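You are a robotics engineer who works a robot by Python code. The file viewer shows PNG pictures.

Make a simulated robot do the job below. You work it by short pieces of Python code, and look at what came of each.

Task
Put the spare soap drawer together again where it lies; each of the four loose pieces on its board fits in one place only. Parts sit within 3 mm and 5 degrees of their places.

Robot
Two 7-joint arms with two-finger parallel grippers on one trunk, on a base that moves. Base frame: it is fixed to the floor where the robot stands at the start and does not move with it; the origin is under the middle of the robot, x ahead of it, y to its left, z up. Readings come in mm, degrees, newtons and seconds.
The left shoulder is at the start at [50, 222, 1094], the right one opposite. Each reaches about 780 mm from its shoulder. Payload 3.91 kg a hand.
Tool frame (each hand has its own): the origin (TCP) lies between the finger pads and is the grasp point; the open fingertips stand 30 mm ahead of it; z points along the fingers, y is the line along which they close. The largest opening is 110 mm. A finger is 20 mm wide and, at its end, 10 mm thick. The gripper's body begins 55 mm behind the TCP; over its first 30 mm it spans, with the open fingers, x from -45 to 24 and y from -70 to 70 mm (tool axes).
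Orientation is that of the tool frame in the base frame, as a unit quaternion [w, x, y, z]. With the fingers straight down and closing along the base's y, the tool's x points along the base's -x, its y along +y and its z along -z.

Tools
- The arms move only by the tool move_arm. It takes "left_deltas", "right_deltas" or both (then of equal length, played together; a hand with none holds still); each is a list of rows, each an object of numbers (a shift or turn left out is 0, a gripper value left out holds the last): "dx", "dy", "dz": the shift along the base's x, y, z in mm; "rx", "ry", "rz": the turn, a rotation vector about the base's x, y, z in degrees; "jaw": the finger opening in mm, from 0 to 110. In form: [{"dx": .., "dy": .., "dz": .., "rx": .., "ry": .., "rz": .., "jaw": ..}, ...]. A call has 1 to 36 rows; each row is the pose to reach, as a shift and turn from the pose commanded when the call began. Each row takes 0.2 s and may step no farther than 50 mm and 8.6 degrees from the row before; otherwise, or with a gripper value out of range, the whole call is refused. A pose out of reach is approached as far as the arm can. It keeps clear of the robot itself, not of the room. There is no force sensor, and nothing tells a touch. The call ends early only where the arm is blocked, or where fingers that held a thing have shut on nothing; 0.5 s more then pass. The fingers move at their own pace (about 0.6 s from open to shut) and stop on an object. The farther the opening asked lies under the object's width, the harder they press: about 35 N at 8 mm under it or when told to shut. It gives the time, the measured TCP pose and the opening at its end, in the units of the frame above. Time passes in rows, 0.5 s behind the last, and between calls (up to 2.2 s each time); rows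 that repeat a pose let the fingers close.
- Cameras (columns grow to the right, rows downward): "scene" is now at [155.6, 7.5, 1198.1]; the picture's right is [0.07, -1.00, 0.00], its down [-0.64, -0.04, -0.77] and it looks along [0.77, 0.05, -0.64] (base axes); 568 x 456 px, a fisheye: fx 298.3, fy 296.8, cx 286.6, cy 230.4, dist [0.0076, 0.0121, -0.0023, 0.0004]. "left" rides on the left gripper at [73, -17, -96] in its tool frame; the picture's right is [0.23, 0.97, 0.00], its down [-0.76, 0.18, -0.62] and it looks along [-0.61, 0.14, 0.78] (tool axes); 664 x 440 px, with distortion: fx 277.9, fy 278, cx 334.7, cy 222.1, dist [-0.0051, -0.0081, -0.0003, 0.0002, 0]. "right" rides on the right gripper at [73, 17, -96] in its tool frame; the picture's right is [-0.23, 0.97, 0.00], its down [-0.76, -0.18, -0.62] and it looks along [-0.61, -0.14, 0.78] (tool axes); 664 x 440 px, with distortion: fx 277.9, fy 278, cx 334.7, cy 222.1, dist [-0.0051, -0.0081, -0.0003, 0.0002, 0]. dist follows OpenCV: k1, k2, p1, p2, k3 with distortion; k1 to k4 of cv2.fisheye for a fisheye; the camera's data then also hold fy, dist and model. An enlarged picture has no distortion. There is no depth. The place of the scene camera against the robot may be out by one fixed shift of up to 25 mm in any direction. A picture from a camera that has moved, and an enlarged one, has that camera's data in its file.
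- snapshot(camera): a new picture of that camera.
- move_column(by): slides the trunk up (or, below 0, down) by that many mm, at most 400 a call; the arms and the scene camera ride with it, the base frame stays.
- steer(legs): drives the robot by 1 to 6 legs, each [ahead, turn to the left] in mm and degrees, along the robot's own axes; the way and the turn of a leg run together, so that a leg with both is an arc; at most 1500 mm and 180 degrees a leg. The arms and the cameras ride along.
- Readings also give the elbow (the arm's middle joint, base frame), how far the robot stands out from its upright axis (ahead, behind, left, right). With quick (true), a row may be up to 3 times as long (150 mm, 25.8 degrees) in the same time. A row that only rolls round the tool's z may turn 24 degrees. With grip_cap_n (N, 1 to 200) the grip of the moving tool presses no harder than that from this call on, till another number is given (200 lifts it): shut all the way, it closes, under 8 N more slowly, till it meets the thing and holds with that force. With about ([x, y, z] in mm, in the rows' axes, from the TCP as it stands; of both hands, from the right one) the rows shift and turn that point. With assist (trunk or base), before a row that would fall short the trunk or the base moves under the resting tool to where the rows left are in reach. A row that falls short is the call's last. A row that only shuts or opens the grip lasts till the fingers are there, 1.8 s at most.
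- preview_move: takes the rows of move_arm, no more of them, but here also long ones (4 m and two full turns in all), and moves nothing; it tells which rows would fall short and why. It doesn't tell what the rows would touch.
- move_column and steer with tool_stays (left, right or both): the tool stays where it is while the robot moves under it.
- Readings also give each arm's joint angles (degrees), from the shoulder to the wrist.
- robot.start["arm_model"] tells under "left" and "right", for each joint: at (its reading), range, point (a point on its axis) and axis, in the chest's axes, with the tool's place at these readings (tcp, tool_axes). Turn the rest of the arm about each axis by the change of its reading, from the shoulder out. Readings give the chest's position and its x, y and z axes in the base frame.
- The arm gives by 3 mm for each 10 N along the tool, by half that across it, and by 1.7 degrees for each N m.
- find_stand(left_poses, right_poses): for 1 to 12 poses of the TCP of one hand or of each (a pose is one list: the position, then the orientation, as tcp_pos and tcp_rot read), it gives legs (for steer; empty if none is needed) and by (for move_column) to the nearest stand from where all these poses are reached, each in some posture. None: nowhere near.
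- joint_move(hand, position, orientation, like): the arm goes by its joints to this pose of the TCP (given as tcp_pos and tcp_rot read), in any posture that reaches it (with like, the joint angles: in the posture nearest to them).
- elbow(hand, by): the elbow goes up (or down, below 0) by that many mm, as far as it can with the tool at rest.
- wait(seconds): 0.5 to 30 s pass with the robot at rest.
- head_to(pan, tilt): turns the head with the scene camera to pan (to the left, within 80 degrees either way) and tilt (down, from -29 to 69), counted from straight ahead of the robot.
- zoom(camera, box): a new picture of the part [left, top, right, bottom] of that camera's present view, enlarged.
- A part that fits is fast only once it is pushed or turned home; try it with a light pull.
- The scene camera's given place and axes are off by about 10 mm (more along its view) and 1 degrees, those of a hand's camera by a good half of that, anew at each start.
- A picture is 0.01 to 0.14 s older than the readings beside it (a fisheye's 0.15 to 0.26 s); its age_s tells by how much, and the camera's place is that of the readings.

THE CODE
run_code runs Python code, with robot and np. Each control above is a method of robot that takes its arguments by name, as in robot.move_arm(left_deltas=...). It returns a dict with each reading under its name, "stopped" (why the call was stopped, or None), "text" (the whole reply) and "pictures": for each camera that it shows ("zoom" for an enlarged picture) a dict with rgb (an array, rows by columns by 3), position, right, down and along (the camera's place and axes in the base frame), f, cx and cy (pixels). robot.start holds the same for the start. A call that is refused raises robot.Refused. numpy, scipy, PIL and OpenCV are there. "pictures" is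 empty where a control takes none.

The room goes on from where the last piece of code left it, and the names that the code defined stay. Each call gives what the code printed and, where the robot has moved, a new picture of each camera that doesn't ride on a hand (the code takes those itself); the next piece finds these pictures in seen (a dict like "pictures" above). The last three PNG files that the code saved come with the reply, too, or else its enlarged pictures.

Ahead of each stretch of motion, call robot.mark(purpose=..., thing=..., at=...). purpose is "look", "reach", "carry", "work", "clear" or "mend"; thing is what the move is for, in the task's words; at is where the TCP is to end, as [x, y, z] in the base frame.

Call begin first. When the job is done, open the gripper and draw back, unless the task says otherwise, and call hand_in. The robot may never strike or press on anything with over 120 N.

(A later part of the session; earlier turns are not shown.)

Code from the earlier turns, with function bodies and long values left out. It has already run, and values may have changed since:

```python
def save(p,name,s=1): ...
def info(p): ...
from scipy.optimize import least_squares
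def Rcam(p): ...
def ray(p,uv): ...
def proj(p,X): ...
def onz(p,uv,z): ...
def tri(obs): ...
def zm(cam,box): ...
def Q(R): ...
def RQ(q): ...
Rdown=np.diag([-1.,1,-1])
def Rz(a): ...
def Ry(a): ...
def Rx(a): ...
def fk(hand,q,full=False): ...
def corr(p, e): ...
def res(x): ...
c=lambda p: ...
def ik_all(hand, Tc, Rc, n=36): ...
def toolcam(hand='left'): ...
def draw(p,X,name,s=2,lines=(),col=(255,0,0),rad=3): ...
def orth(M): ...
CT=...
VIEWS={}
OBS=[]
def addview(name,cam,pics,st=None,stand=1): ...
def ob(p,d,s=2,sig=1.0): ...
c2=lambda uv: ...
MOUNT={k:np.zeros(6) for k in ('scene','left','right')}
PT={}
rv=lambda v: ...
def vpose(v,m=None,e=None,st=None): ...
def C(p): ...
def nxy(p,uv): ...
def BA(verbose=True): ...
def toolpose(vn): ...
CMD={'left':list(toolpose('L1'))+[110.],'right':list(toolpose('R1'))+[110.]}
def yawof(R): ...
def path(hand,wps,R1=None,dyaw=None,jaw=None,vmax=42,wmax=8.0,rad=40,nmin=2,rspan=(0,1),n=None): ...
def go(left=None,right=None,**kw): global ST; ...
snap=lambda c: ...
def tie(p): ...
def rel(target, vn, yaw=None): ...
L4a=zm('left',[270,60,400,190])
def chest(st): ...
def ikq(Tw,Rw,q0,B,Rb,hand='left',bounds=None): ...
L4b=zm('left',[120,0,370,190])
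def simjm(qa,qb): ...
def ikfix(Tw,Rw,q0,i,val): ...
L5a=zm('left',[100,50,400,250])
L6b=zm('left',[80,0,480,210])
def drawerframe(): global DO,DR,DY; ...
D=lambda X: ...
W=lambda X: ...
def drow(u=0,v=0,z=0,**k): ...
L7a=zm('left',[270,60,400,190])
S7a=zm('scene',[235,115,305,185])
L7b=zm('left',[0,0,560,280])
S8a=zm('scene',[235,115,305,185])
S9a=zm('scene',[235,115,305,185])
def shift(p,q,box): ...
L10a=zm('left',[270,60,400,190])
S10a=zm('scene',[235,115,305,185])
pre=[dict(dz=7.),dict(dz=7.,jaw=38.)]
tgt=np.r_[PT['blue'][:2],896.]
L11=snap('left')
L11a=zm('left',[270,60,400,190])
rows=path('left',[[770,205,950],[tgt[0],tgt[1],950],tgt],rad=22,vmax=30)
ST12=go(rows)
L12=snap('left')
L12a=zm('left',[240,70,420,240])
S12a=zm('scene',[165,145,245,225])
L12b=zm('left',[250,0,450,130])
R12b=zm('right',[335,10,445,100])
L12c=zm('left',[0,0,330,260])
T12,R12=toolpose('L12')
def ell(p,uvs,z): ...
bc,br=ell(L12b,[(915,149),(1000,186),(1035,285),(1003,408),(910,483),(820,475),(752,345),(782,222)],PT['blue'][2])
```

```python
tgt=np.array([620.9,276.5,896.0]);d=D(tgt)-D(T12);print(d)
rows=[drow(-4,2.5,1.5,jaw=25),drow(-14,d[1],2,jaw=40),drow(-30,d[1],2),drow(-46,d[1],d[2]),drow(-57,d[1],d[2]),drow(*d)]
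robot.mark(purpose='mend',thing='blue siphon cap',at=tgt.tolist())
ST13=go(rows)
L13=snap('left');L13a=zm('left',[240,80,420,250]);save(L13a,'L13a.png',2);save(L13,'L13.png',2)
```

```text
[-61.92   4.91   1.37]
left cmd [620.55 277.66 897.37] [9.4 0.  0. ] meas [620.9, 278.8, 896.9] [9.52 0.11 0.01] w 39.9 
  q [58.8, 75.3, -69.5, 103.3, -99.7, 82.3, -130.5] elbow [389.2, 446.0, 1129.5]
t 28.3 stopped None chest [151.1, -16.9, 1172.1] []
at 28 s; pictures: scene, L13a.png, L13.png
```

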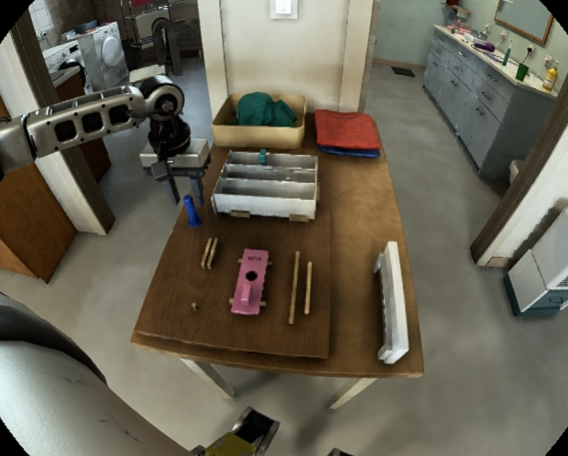

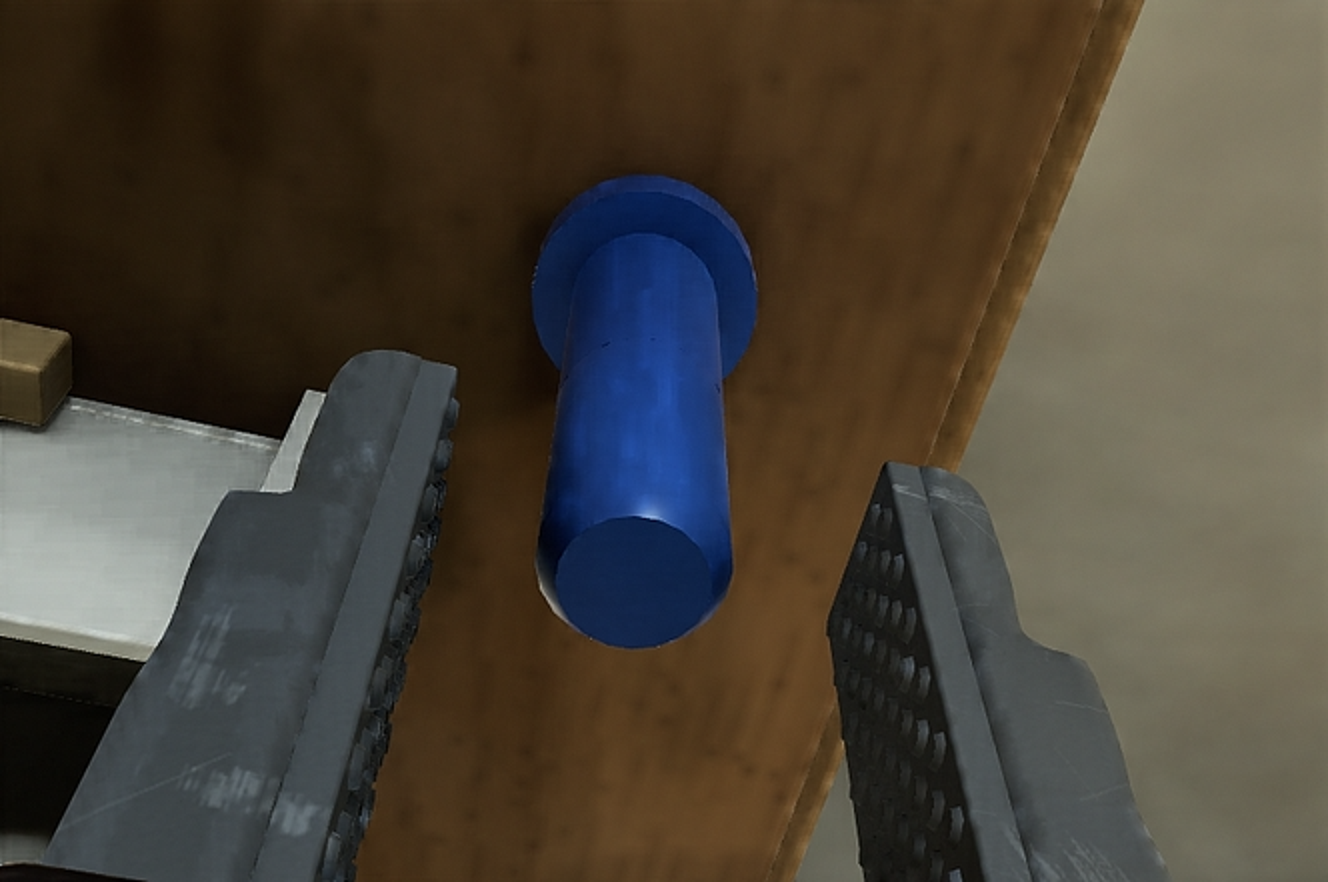

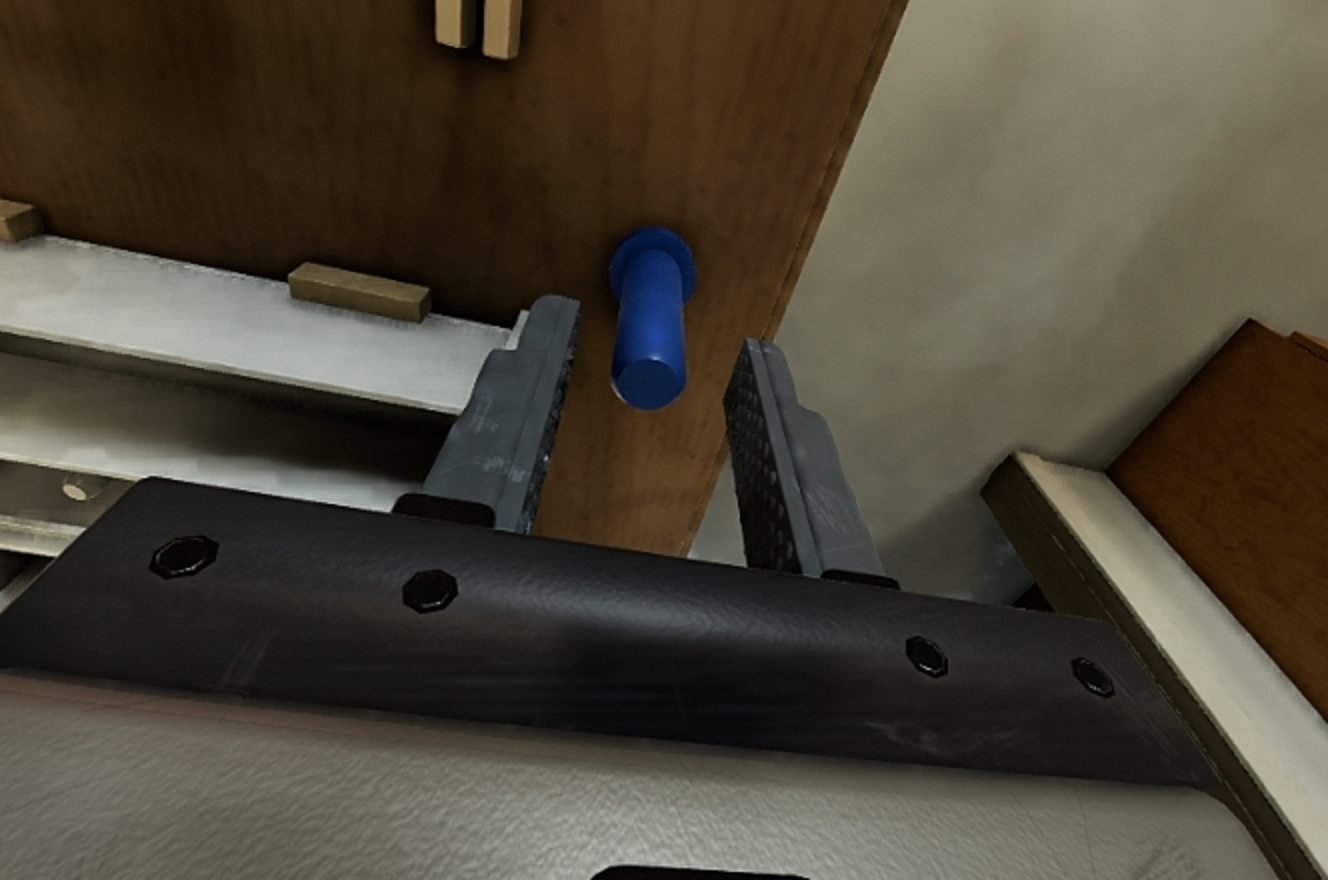

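```python
addview('L13','left',[L13,L13a],ST13)
def TC(p):
    q=dict(p);m=MOUNT['left'];q['position']=CT['left'][0]+CT['left'][1]@m[:3];q['right'],q['down'],q['along']=(CT['left'][1]@rv(m[3:])).T;return q
def circ(p,uvs,z):
    X=np.array([onz(p,c2(uv),z)[:2] for uv in uvs]);A=np.c_[2*X,np.ones(len(X))];s=np.linalg.lstsq(A,(X**2).sum(1),rcond=None)[0];return s[:2],np.sqrt(s[2]+s[0]**2+s[1]**2)
T13,_=toolpose('L13')
top=[(556,585),(575,538),(635,516),(692,538),(712,582),(690,628),(632,648),(578,630)]
ct,rt=circ(TC(L13a),top,T13[2]-883.65);print(T13,ct,rt)
print(circ(TC(L13a),[(548,233),(590,188),(648,174),(705,192),(742,232)],T13[2]-814.2))
robot.mark(purpose='reach',thing='blue siphon cap',at=tgt.tolist())
dv=float(np.clip(ct[1],-2.5,2.5))
ST14=go([drow(0,dv,0,jaw=28),drow(0,dv,0,jaw=0)])
L14=snap('left');L14a=zm('left',[240,80,420,250]);save(L14a,'L14a.png',2);R14b=zm('right',[335,10,445,100]);save(R14b,'R14b.png',2)
```

```text
[621.01 279.12 897.27] [ 1.03 -1.98] 6.960469086092138
(array([ 1.43, -2.11]), np.float64(13.721218812713165))
left cmd [620.88 275.72 897.37] [9.4 0.  0. ] meas [621.5, 276.0, 897.2] [9.52 0.11 0.01] w 16.6 
  q [58.8, 74.9, -69.5, 103.3, -99.9, 82.5, -130.2] elbow [391.4, 448.4, 1129.5]
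t 28.9 stopped None chest [151.0, -16.8, 1172.1] []
at 29 s; pictures: scene, L14a.png, R14b.png
```

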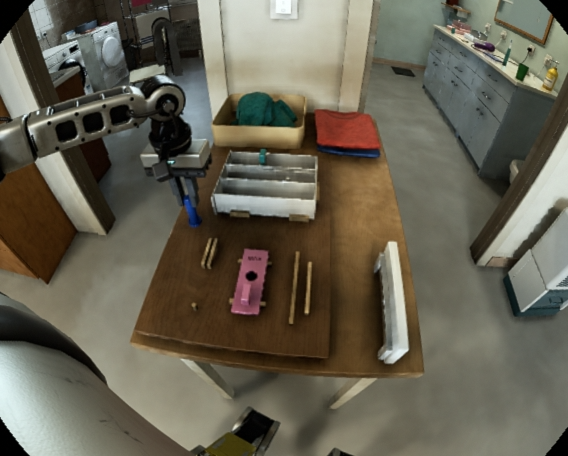

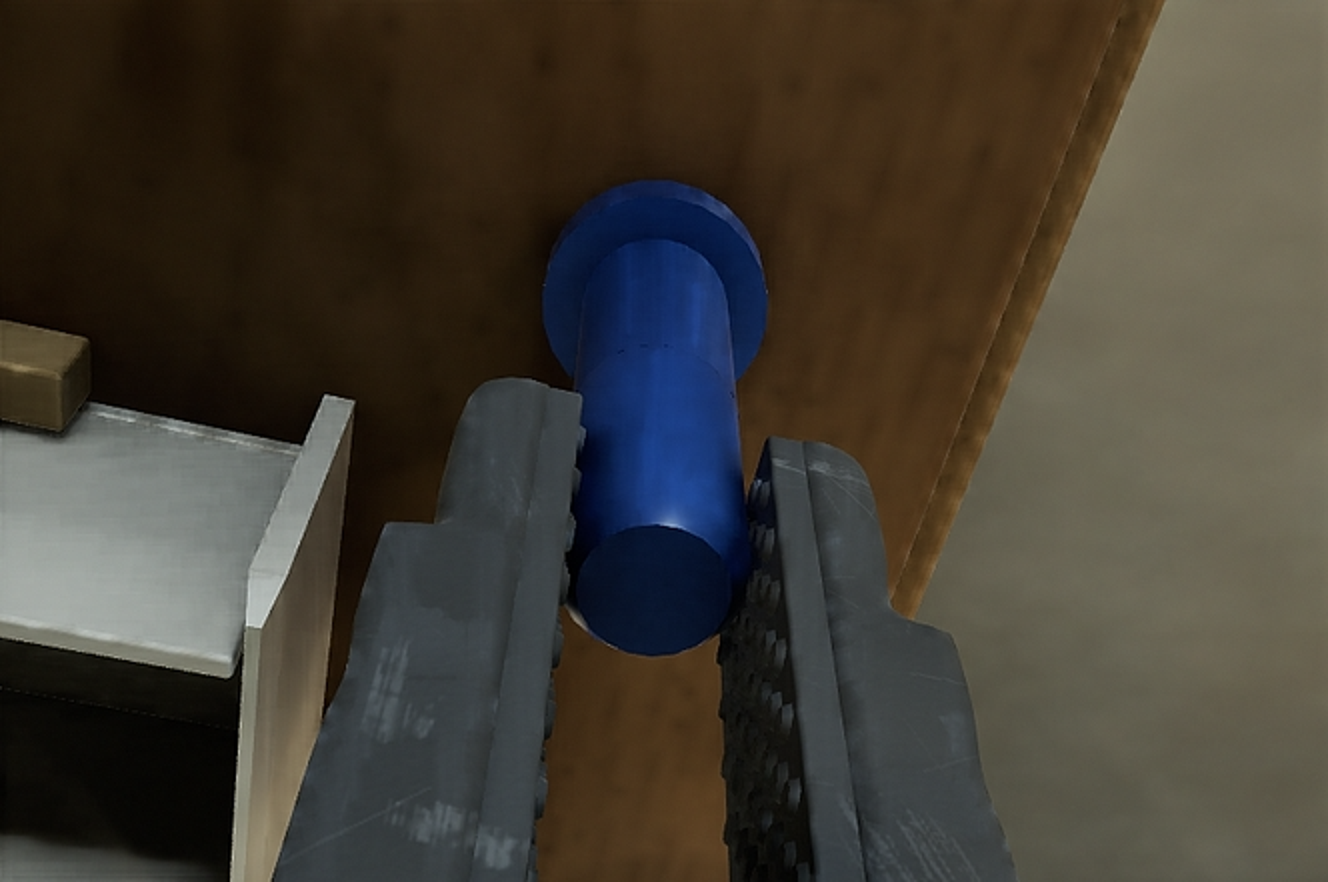

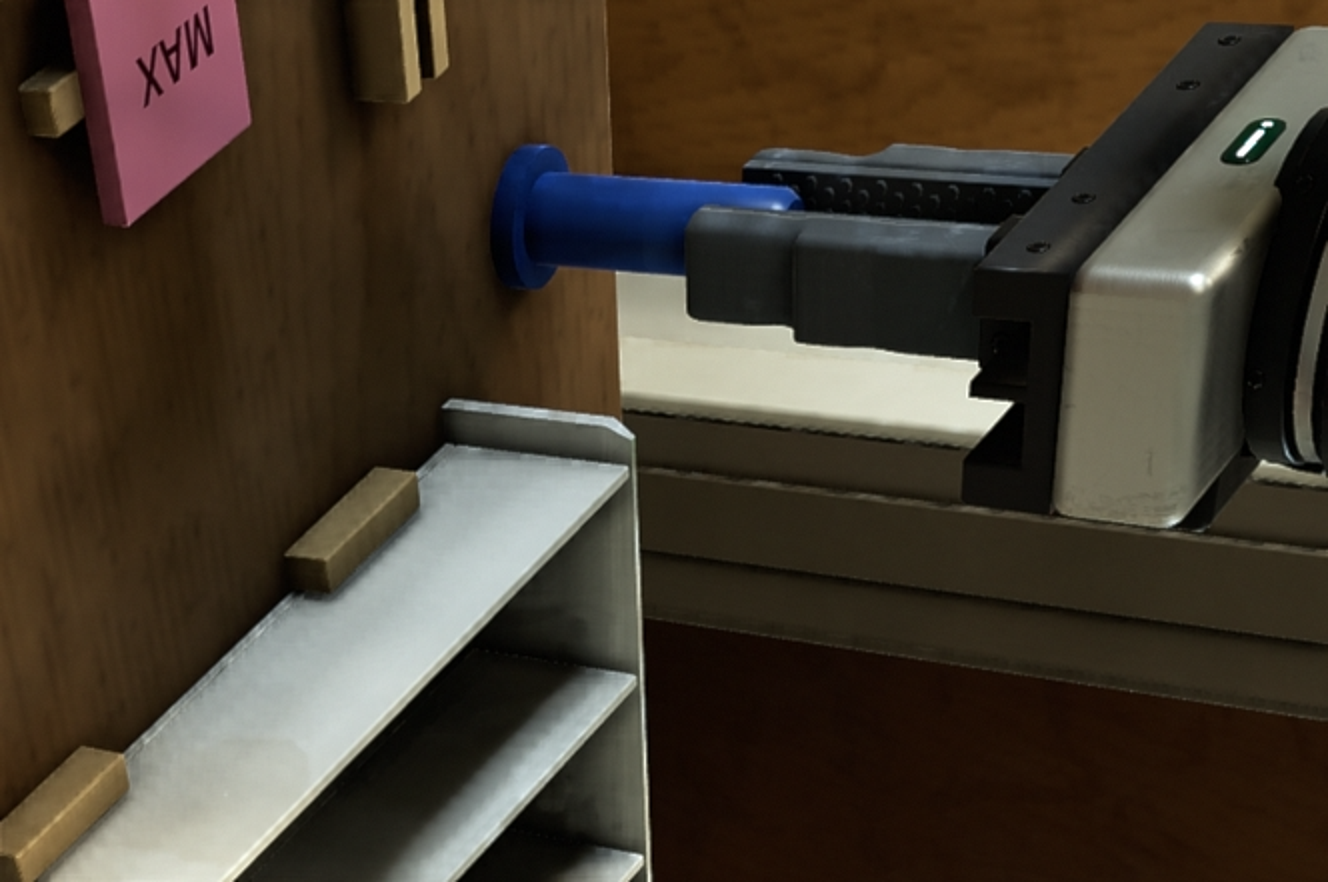

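```python
ct,rt=circ(TC(L14a),[(576,592),(595,546),(655,524),(712,546),(731,590),(710,636),(651,656),(597,637)],13.6);print(ct,rt)
cb,rb_=circ(TC(L14a),[(558,239),(600,194),(658,180),(715,198),(752,238)],83);print(cb,rb_)
tgt=np.r_[PT['pipe'][:2],942.5]-(Rz(9.4)@Rdown)@np.r_[cb,0];print(tgt)
rows=path('left',[CMD['left'][0]+[0,0,80],np.r_[tgt[:2],977],tgt],rad=30)
print(len(rows),robot.preview_move(left_deltas=rows)['text']);print(D(np.array([[r_['dx'],r_['dy'],r_['dz']-83] for r_ in rows])+CMD['left'][0]))
```

```text
[ 0.63 -0.08] 6.988543003099008
[ 1.03 -0.76] 13.735663815476622
[756.58 116.88 942.5 ]
10 every row is in reach
[[-107.06  236.07  -39.7 ]
 [-107.06  236.07  -11.23]
 [-102.57  228.62   24.37]
 [ -83.68  197.33   30.73]
 [ -64.05  164.83   30.66]
 [ -44.43  132.34   30.6 ]
 [ -24.81   99.84   30.53]
 [  -5.31   67.54   28.14]
 [   0.92   57.23    5.43]
 [   0.92   57.23   -4.06]]
at 29 s; pictures: scene
```

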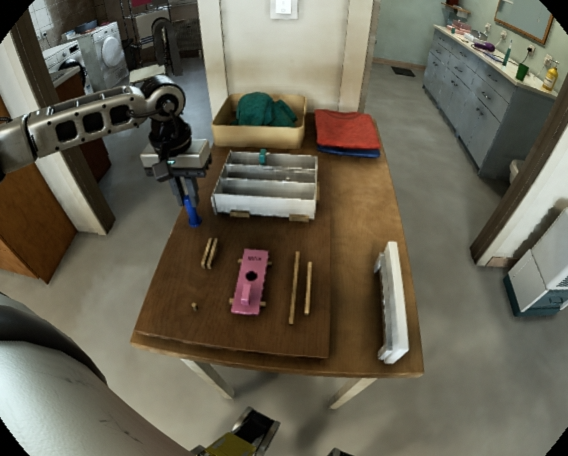

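```python
robot.mark(purpose='carry',thing='blue siphon cap',at=[756,116.5,899.5])
ST15=go(rows)
L15=snap('left');L15a=zm('left',[240,80,420,250]);L15b=zm('left',[150,0,630,260]);S15a=zm('scene',[258,135,318,195]);R15a=zm('right',[330,80,410,140])
save(L15b,'L15b.png',2);save(S15a,'S15a.png',2);save(R15a,'R15a.png',2)
print(shift(L14a,L15a,(290,250,370,330)))
```

```text
left cmd [756.58 116.88 942.5 ] [9.4 0.  0. ] meas [758.2, 117.7, 944.6] [9.52 0.11 0.01] w 16.6 
  q [75.5, 34.8, -70.6, 64.1, -105.5, 94.6, -131.2] elbow [523.8, 285.9, 1115.7]
t 31.3 stopped None chest [149.8, -17.3, 1174.2] []
(-0.3, -0.1, 0.78)
at 31 s; pictures: scene, L15b.png, S15a.png, R15a.png
```

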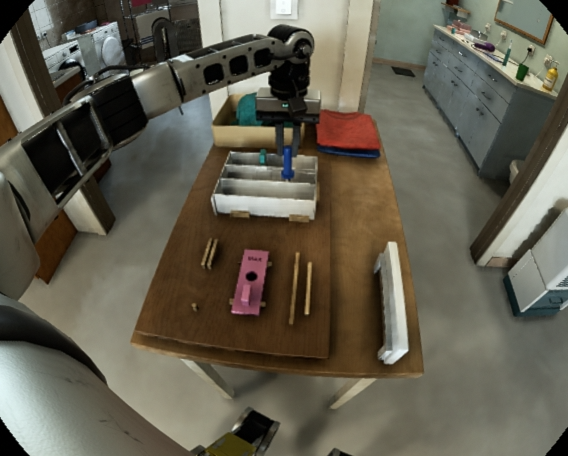

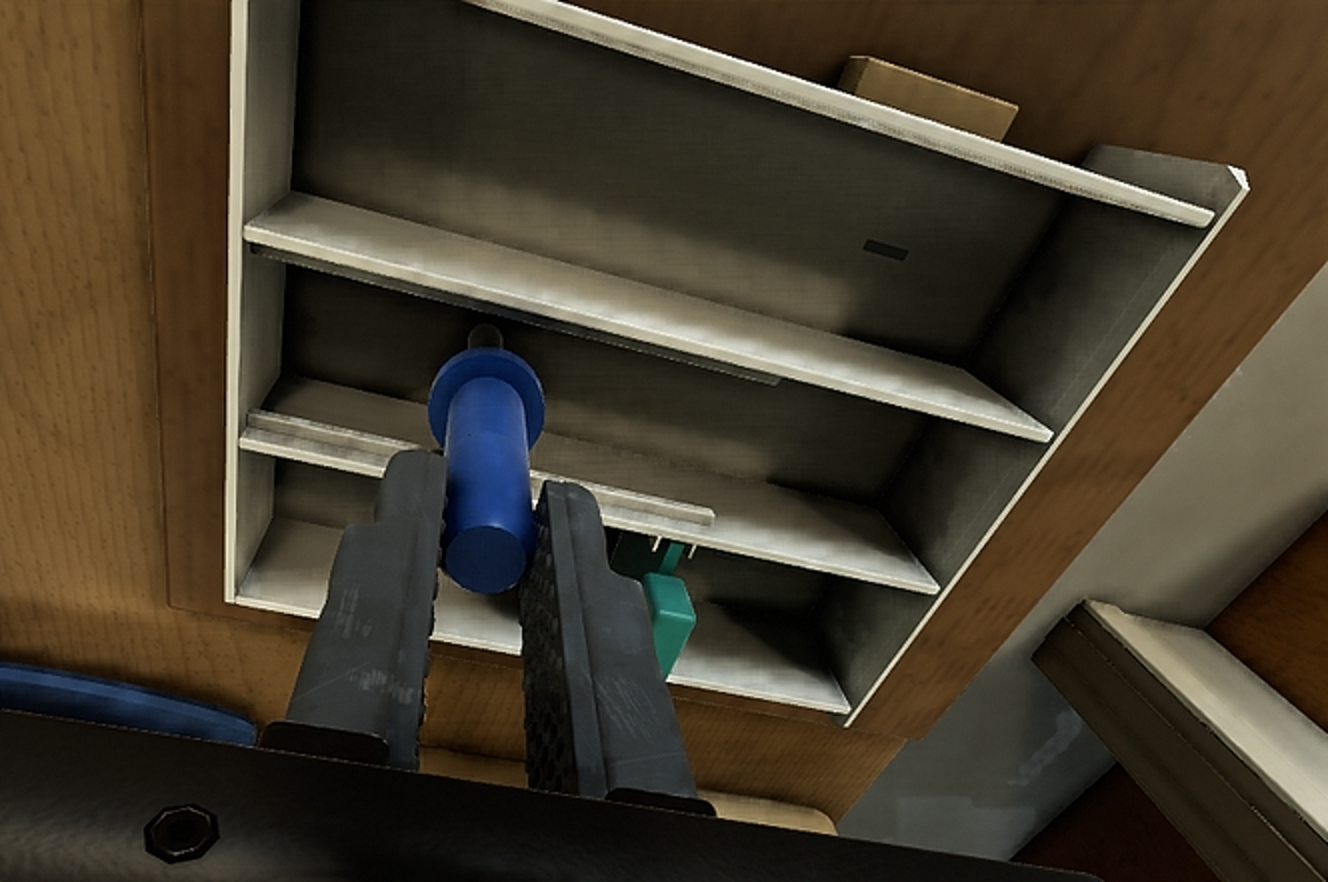

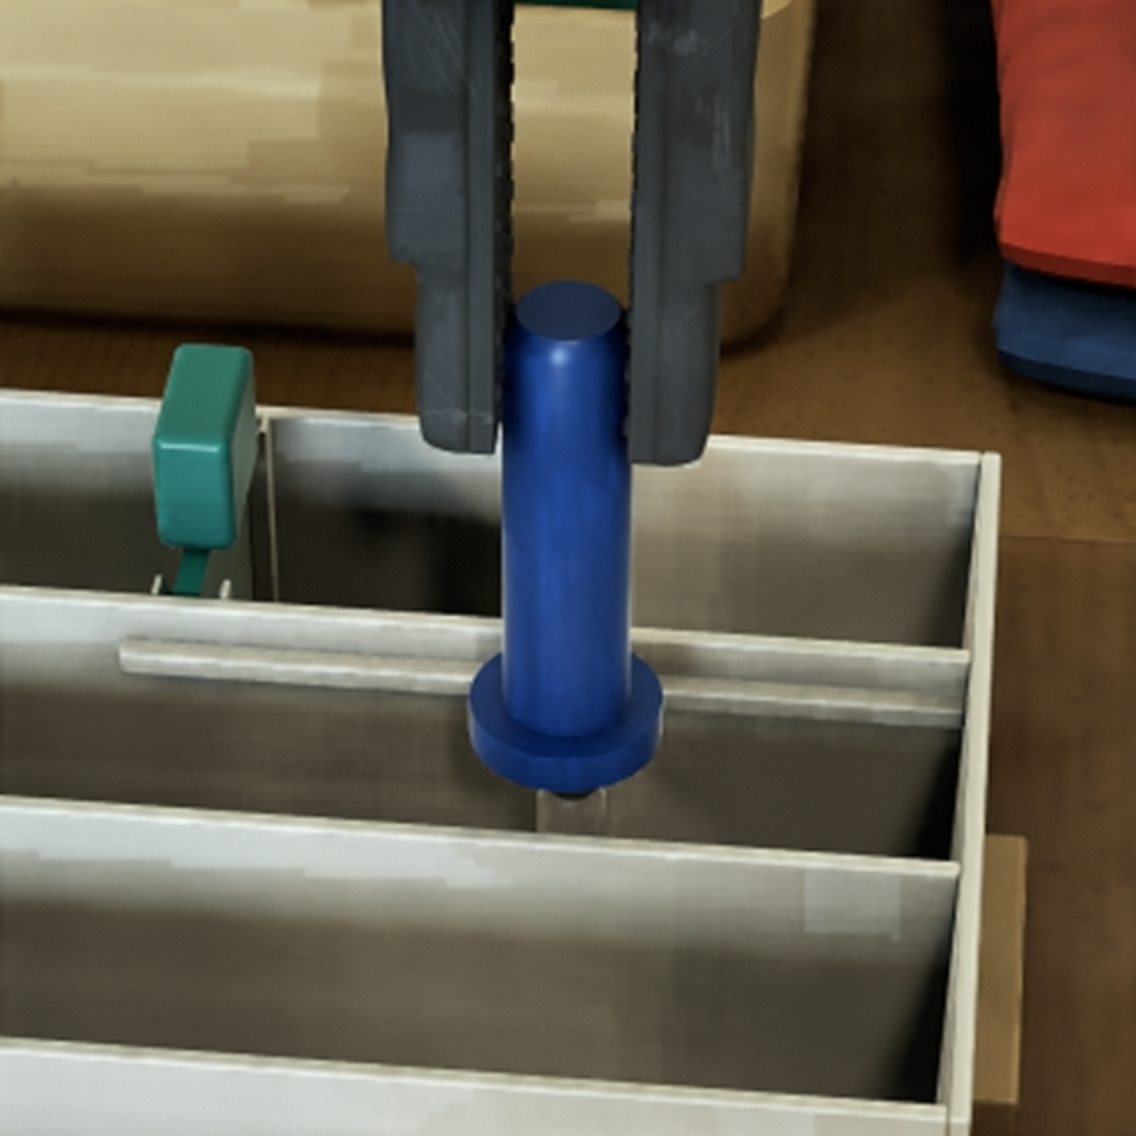

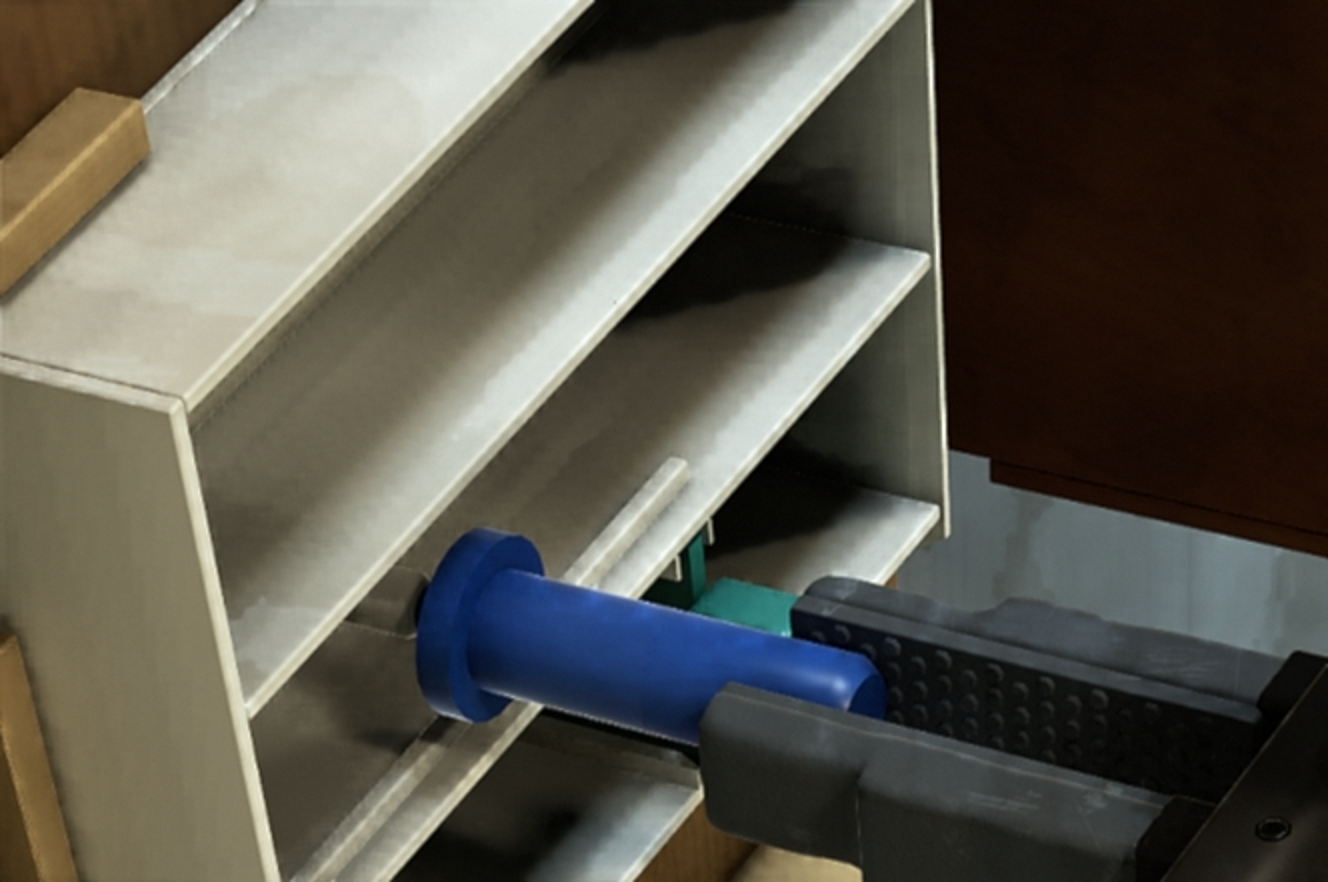

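```python
addview('L15','left',[L15,L15a,L15b],ST15)
ob(L15b,dict(w2R=(245,233),w3R=(240,442),w4R=(236,599),dFR=(225,602),w1L=(1210,220),w2L=(1050,438),w3L=(938,590),w4L=(848,710),b1bL=(1018,105),ribNR=(653,550),ribNL=(690,559),ledgeF=(712,528)))
def locate(vn):
    O=[o for o in OBS if o[1]['view']==vn and o[0] in PT];v=VIEWS[vn]
    X=np.array([PT[o[0]] for o in O]);xy=np.array([nxy(o[1],o[2]) for o in O]);w=np.array([o[1]['f']/o[3] for o in O])
    se=np.array([5,5,3,.2,.2,.2] if v['cam']=='scene' else [.7,.7,.7,.07,.07,.07])
    def f(e):
        pos,R=vpose(v,e=e);c=(X-pos)@R;return np.r_[((c[:,:2]/c[:,2:]-xy)*w[:,None]).ravel(),e/se]
    s=least_squares(f,v['e'],loss='soft_l1');v['e']=s.x;print(vn,'e',s.x,'res',{o[0]:np.round(r,1).tolist() for o,r in zip(O,s.fun[:-6].reshape(-1,2))})
locate('L15')
T,R=toolpose('L15');bot=D(T+R@np.r_[cb,83]);print('tcp',D(T),yawof(R),'bottom',bot,'top',D(T+R@np.r_[ct,13.6]),'pipe',D(PT['pipe']),'cmd',D(CMD['left'][0]))
```

```text
L15 e [-0.21  0.09 -0.28  0.   -0.   -0.01] res {'w2R': [0.5, -0.5], 'w3R': [-0.0, 0.1], 'w4R': [0.0, 0.5], 'dFR': [0.1, -0.5], 'w1L': [0.2, 0.5], 'w2L': [0.2, 0.1], 'w3L': [-0.3, 0.5], 'w4L': [0.6, 0.6], 'b1bL': [-11.4, -0.4], 'ribNR': [0.5, 0.2], 'ribNL': [-0.1, -0.5], 'ledgeF': [-0.4, -0.9]}
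tcp [ 2.4  58.15 80.04] [9.52 0.06 0.08] bottom [ 1.29 57.51 -2.96] top [ 1.76 58.09 66.44] pipe [-0.11 56.47 -9.8 ] cmd [ 0.92 57.23 78.94]
at 31 s; pictures: none, as the robot has not moved
```

```python
OBS[:]=[o for o in OBS if not(o[0]=='b1bL' and o[1]['view']=='L15')]
rows=[drow(-1.5,-1.2,z) for z in (-2,-6,-11,-18,-28,-37,-43,-47,-50)]
robot.mark(purpose='work',thing='blue siphon cap',at=W([0.9,57,36]).tolist())
ST16=go(rows)
L16=snap('left');L16a=zm('left',[240,80,420,250]);L16b=zm('left',[130,0,664,300]);S16a=zm('scene',[258,135,318,195]);R16a=zm('right',[330,80,410,140])
save(L16b,'L16b.png',2);save(S16a,'S16a.png',2);save(L16a,'L16a.png',2)
print(shift(L15a,L16a,(290,250,370,330)),D(ST16['left_tcp_pos']),D(CMD['left'][0]))
```

```text
left cmd [755.3  115.46 892.5 ] [9.4 0.  0. ] meas [754.9, 115.3, 901.7] [9.52 0.11 0.01] w 16.6 
  q [71.7, 33.6, -71.9, 61.8, -106.9, 89.8, -132.0] elbow [523.5, 278.5, 1098.7]
t 33.3 stopped None chest [148.3, -17.0, 1173.8] []
(-1.74, -4.2, 0.65) [-1.   55.94 38.14] [-0.58 56.03 28.94]
at 33 s; pictures: scene, L16b.png, S16a.png, L16a.png
```

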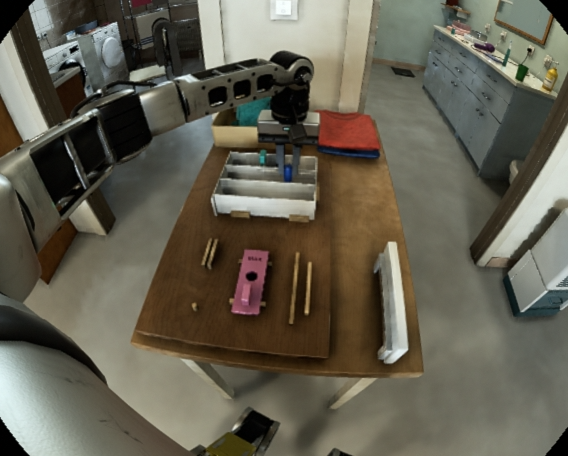

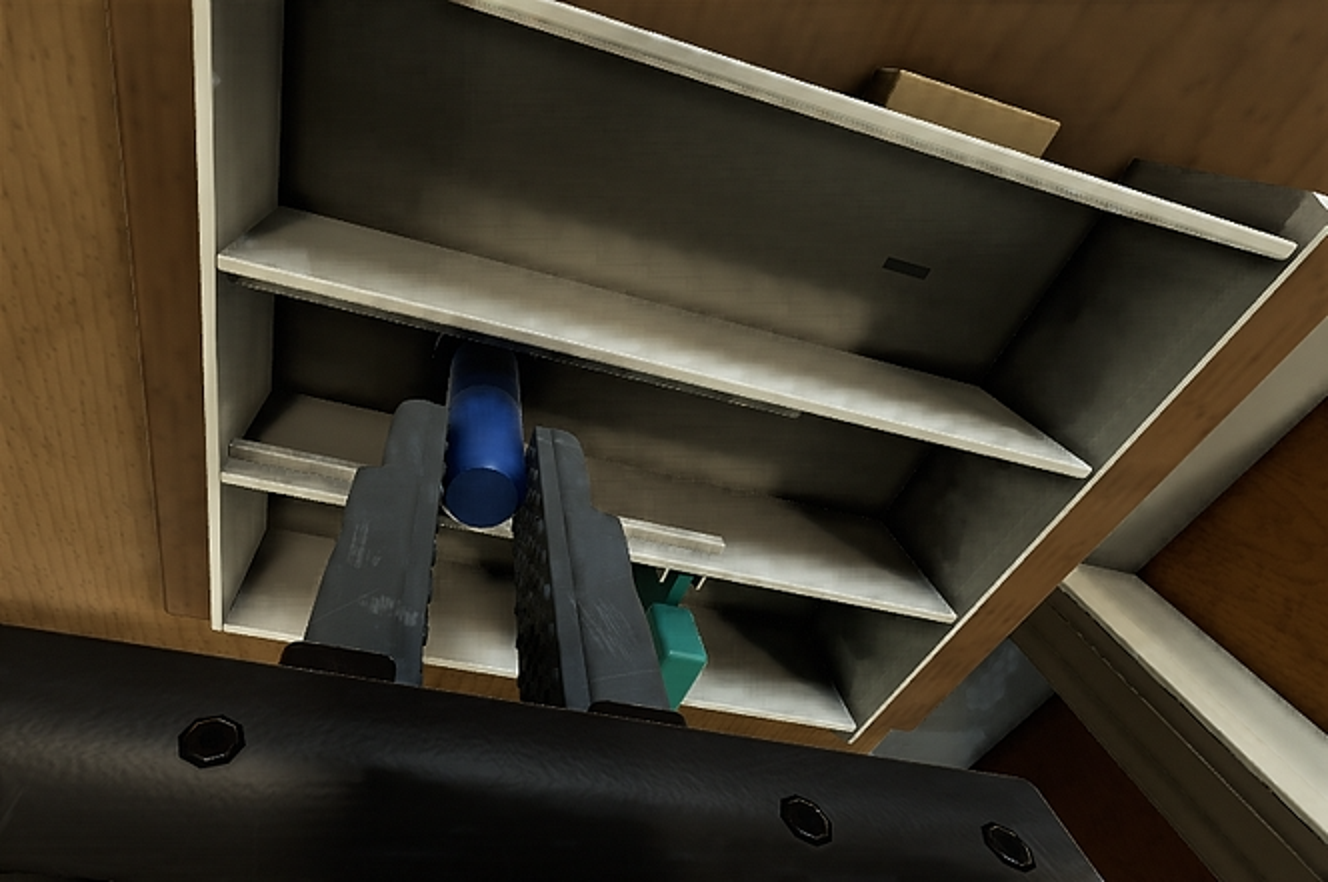

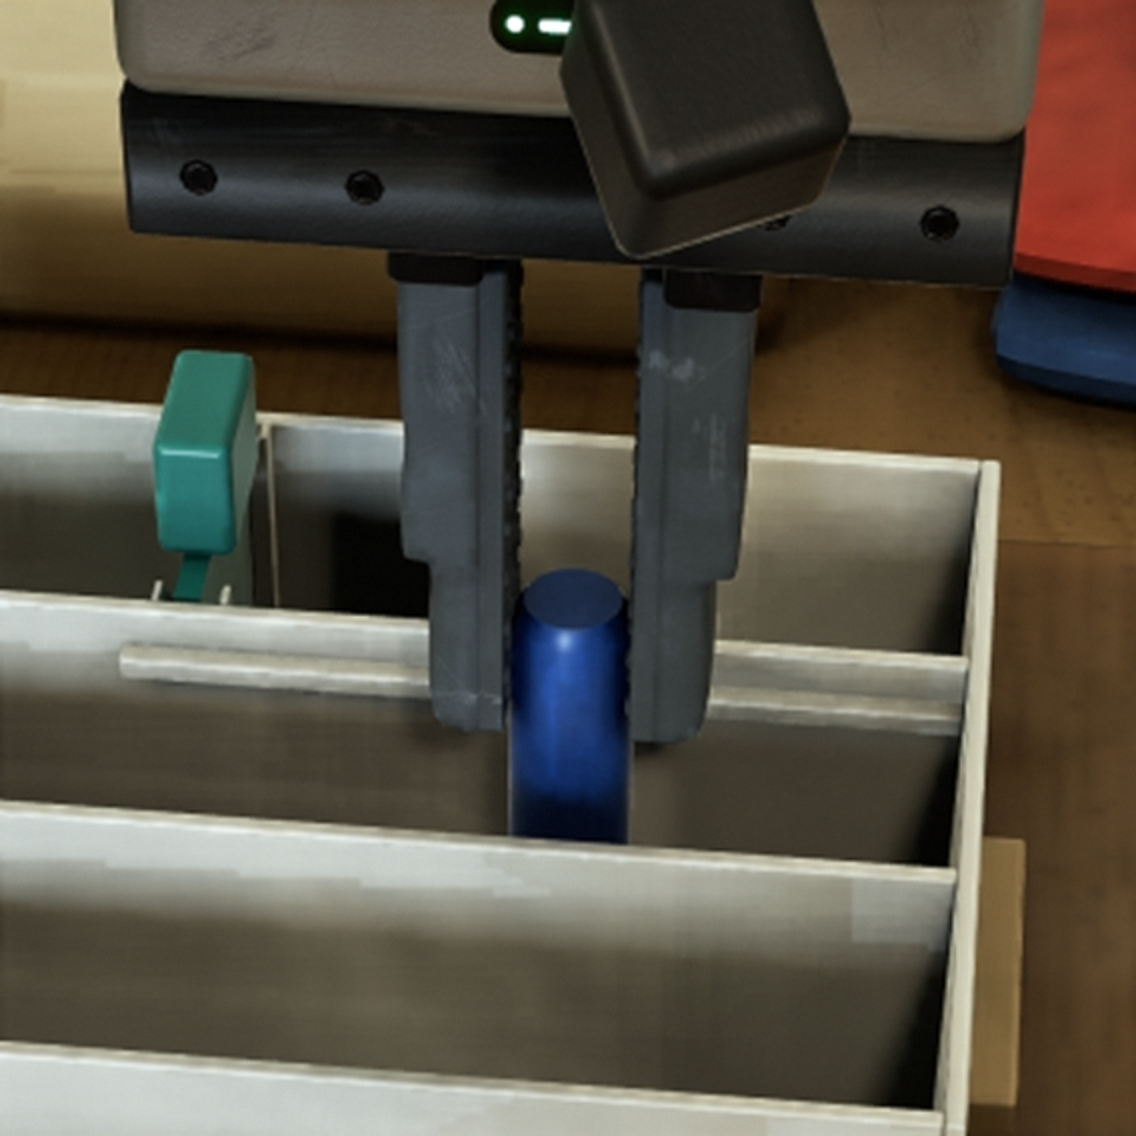

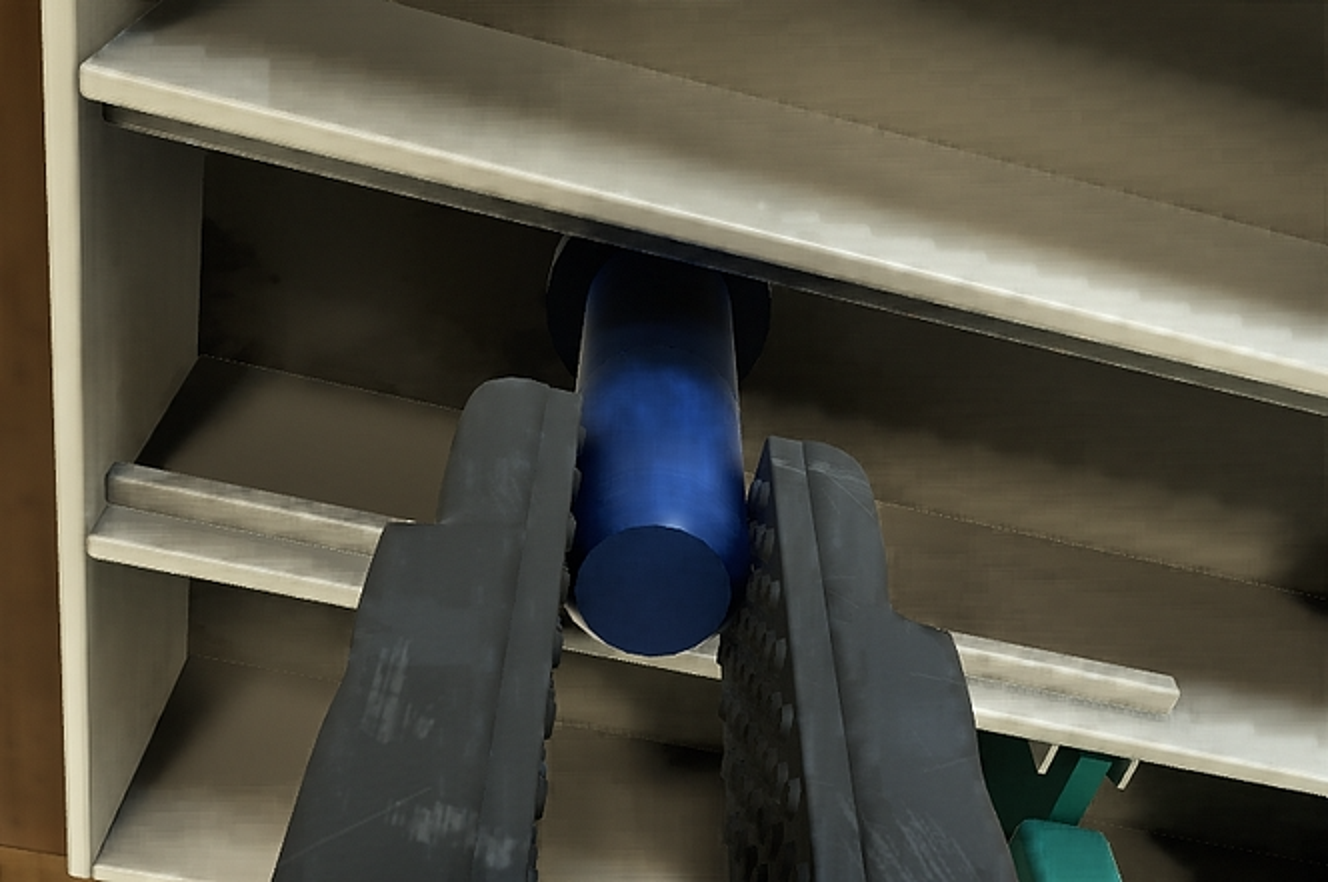

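```python
addview('L16','left',[L16,L16a,L16b],ST16)
ob(L16b,dict(w2R=(219,262),w3R=(222,477),w4R=(224,628),dFR=(212,630),w1L=(1293,252),w2L=(1088,474),w3L=(954,619),w4L=(855,728)))
ob(L16a,dict(ribNR=(1042,773),ribNL=(1122,788),ledgeF=(1170,717)),2,1.5)
locate('L16')
T,R=toolpose('L16');print('tcp',D(T),yawof(R),'bottom',D(T+R@np.r_[cb,83]),'top',D(T+R@np.r_[ct,13.6]))
print('floor',[ (D(x[0]),x[1]) for x in [tri([(C(L16a),c2((200,356))),(C(L4b),c2((360,350))),(C(L7b),c2((329,132))),(C(L5a),c2((77,342))),(C(L6b),c2((316,152)))]),tri([(C(L16b),c2((883,520))),(C(L4a),c2((1170,471))),(C(L7b),c2((1094,325))),(C(L15b),c2((876,507)))])]])
print('blue height',PT['blue'][2]-PT['wbL'][2])
```

```text
L16 e [ 0.51  0.61  0.45  0.01 -0.02  0.05] res {'w2R': [-0.2, 0.8], 'w3R': [-0.2, 0.6], 'w4R': [0.1, 0.4], 'dFR': [0.4, -0.2], 'w1L': [-0.4, -0.2], 'w2L': [0.5, -0.3], 'w3L': [0.4, 0.1], 'w4L': [-0.1, 0.4], 'ribNR': [-0.2, -0.1], 'ribNL': [0.1, 0.1], 'ledgeF': [0.1, -0.6]}
tcp [ 0.63 56.5  38.1 ] [9.56 0.04 0.14] bottom [ -0.45  55.95 -44.9 ] top [-0.01 56.45 24.5 ]
floor [(array([ 22.61,  -0.17, -45.71]), [0.3, 0.1, 0.2, 0.2, 0.1]), (array([ 22.26, 195.76, -45.92]), [0.3, 0.1, 0.3, 0.5])]
blue height 69.47172413927899
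at 33 s; pictures: none, as the robot has not moved
```

```python
addview('L14','left',[L14,L14a],ST14)
ob(L14a,dict(wbL=(355,401),wbR=(325,394),wsL=(284,574),wsR=(247,568),b1bL=(90,337),b1tL=(62,374)),2,1.5)
locate('L14');print(toolpose('L14')[0],PT['wbL'])
def hitcyl(p,uv,c,r):
    o,d=ray(p,c2(uv));oo=o[:2]-c;a=d[:2]@d[:2];b=oo@d[:2];t=(-b-np.sqrt(b*b-a*(oo@oo-r*r)))/a;return o+d*t
for r_ in (8.9,9.1): print('seam',hitcyl(TC(L14a),(655,346),(ct+cb)/2,r_),'flange top',hitcyl(TC(L14a),(655,239),cb,r_),hitcyl(TC(L14a),(657,197),cb,13.73))
print('tube r',[onz(TC(L14a),c2(uv),60) for uv in ((579,345),(735,345))])
save(L14a['rgb'][70:250,230:430],'x.png',5)
```

```text
L14 e [-0.12 -0.2   0.07 -0.02  0.    0.  ] res {'wbL': [-0.3, -0.8], 'wbR': [-0.3, -0.6], 'wsL': [0.4, 0.2], 'wsR': [0.7, 0.1], 'b1bL': [-0.7, 0.2], 'b1tL': [-0.1, 0.6]}
[621.84 276.49 897.69] [650.37 244.17 814.17]
seam [ 9.52 -2.32 45.96] flange top [ 9.71 -2.73 76.41] [14.47 -3.56 76.76]
seam [ 9.72 -2.36 45.5 ] flange top [ 9.9  -2.77 75.85] [14.47 -3.56 76.76]
tube r [array([ 1.69, -9.55, 60.  ]), array([ 5.77,  7.64, 60.  ])]
at 33 s; pictures: x.png
```

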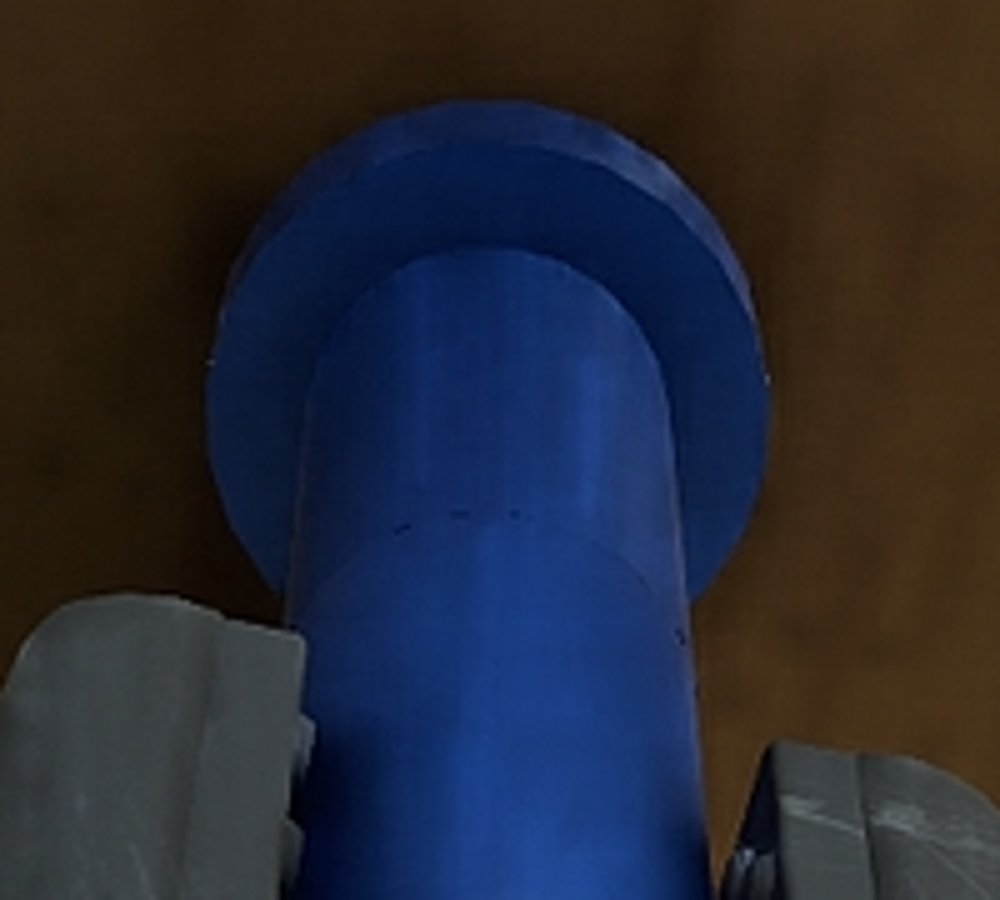

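```python
robot.mark(purpose='work',thing='blue siphon cap',at=W([0.6,56.5,40]).tolist())
ST17=go([drow(0.7,0.3,8),drow(0.7,0.3,12.5)])
L17a=zm('left',[240,80,420,250]);S17a=zm('scene',[258,135,318,195]);R17a=zm('right',[330,80,410,140])
print(D(ST17['left_tcp_pos']),D(CMD['left'][0]))
print('drawer in hand cam',shift(L16a,L17a,(510,320,610,400)),'scene: cap',shift(S16a,S17a,(245,275,325,335)),'drawer',shift(S16a,S17a,(440,400,510,460)),shift(S16a,S17a,(50,280,130,350)),'block',shift(S16a,S17a,(492,405,530,440)))
print('right: block',shift(R16a,R17a,(26,30,85,95)),'drawer',shift(R16a,R17a,(70,180,120,230)),'cap',shift(R16a,R17a,(400,310,460,370)))
```

```text
left cmd [755.94 115.87 905.  ] [9.4 0.  0. ] meas [756.5, 114.6, 904.0] [ 9.52  0.12 -0.1 ] w 16.6 
  q [71.9, 34.1, -71.8, 62.7, -106.6, 90.0, -131.6] elbow [518.9, 281.8, 1098.4]
t 34.1 stopped None chest [148.8, -16.4, 1174.4] []
[ 0.47 54.99 40.44] [ 0.12 56.33 41.44]
drawer in hand cam (0.03, -0.01, 1.0) scene: cap (0.7, -3.49, 0.98) drawer (0.99, -3.11, 1.0) (-0.33, -3.5, 0.99) block (0.46, -2.45, 0.97)
right: block (7.96, -2.79, 0.93) drawer (8.1, -0.32, 0.99) cap (9.27, -1.23, 0.99)
at 34 s; pictures: scene, 159_zoom.png, 160_zoom.png, 161_zoom.png
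```

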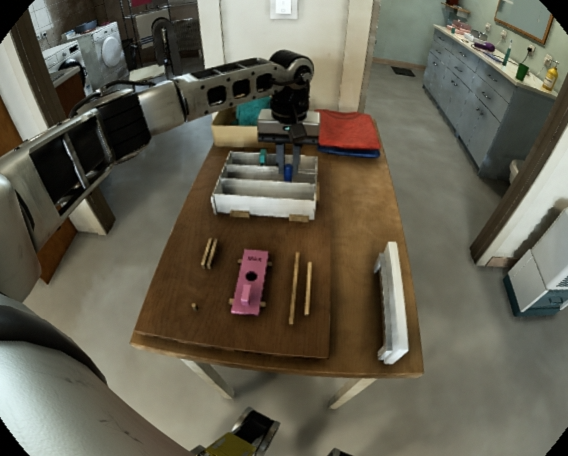

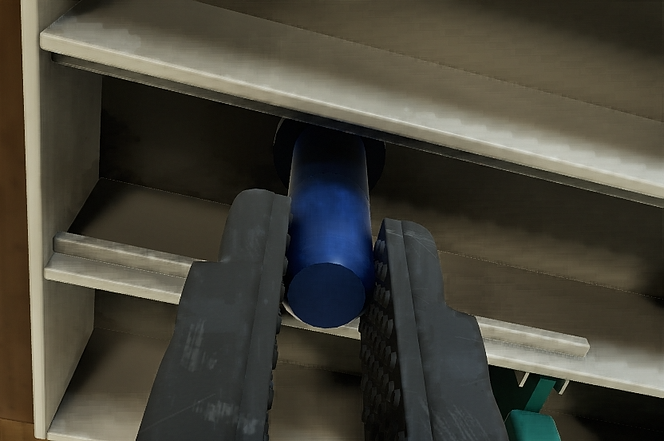

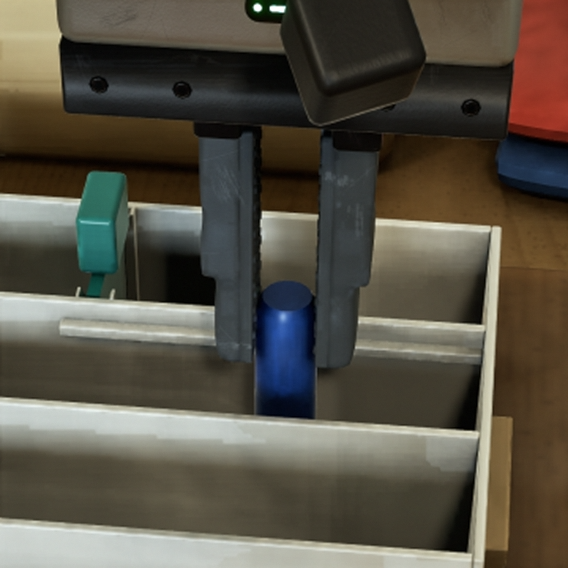

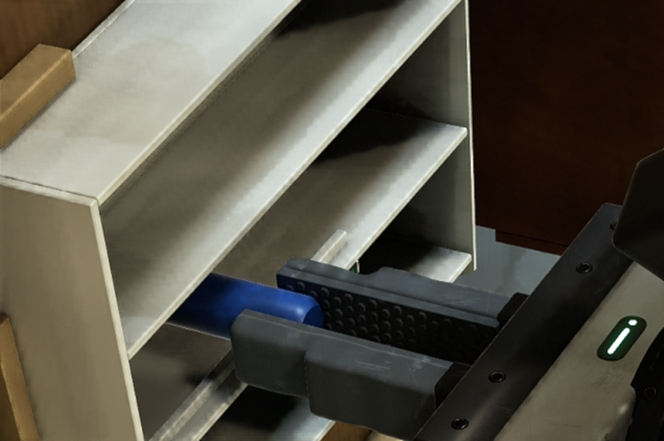

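```python
S17b=zm('scene',[235,115,305,185])
def rigid(p,pts,ribs):
    X=[onz(TC(p),c2(uv),z) for uv,z in pts];return X
for nm,p,zt,rb2,pl in (('7',L7a,32.9,((614,528),(755,561)),((659,496),(715,507))),('10',L10a,32.7,((599,533),(740,566)),((659,496),(715,507))),('11',L11a,68.5,((629,362),(748,392)),((680,331),(724,340)))):
    A=np.array([onz(TC(p),c2(uv),zt) for uv in rb2]);Bp=np.array([onz(TC(p),c2(uv),zt) for uv in pl]);print(nm,A.mean(0),Bp.mean(0)-A.mean(0),A[1]-A[0],Bp[1]-Bp[0])
for nm,q in (('7',S7a),('8',S8a),('9',S9a),('now',S17b)):
    print(nm,'knob',shift(S10a,q,(221,333,251,392)),'plate',shift(S10a,q,(222,385,248,412)),'ledge',shift(S10a,q,(180,425,240,465)))
save(np.hstack([q['rgb'][270:470,170:300] for q in (S7a,S10a,S17b)]),'x.png',3.5)
```

```text
7 [19.24  0.47 32.9 ] [ 3.04 -0.6   0.  ] [-0.04 10.25  0.  ] [0.14 3.97 0.  ]
10 [18.72 -0.49 32.7 ] [3.64 0.34 0.  ] [-0.05 10.24  0.  ] [0.14 3.97 0.  ]
11 [19.72  1.28 68.5 ] [3.58 0.25 0.  ] [-0.08 10.48  0.  ] [0.15 3.78 0.  ]
7 knob (3.31, -1.64, 0.98) plate (3.05, -2.08, 0.94) ledge (0.04, -0.09, 1.0)
8 knob (4.2, -1.34, 0.98) plate (3.79, -1.98, 0.93) ledge (-0.14, -0.0, 1.0)
9 knob (-0.03, -5.98, 0.99) plate (0.26, -5.64, 0.98) ledge (-1.35, -1.52, 0.98)
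now knob (0.58, 0.31, 0.86) plate (0.21, 0.26, 0.94) ledge (-0.48, 0.87, 0.99)
at 34 s; pictures: x.png
```

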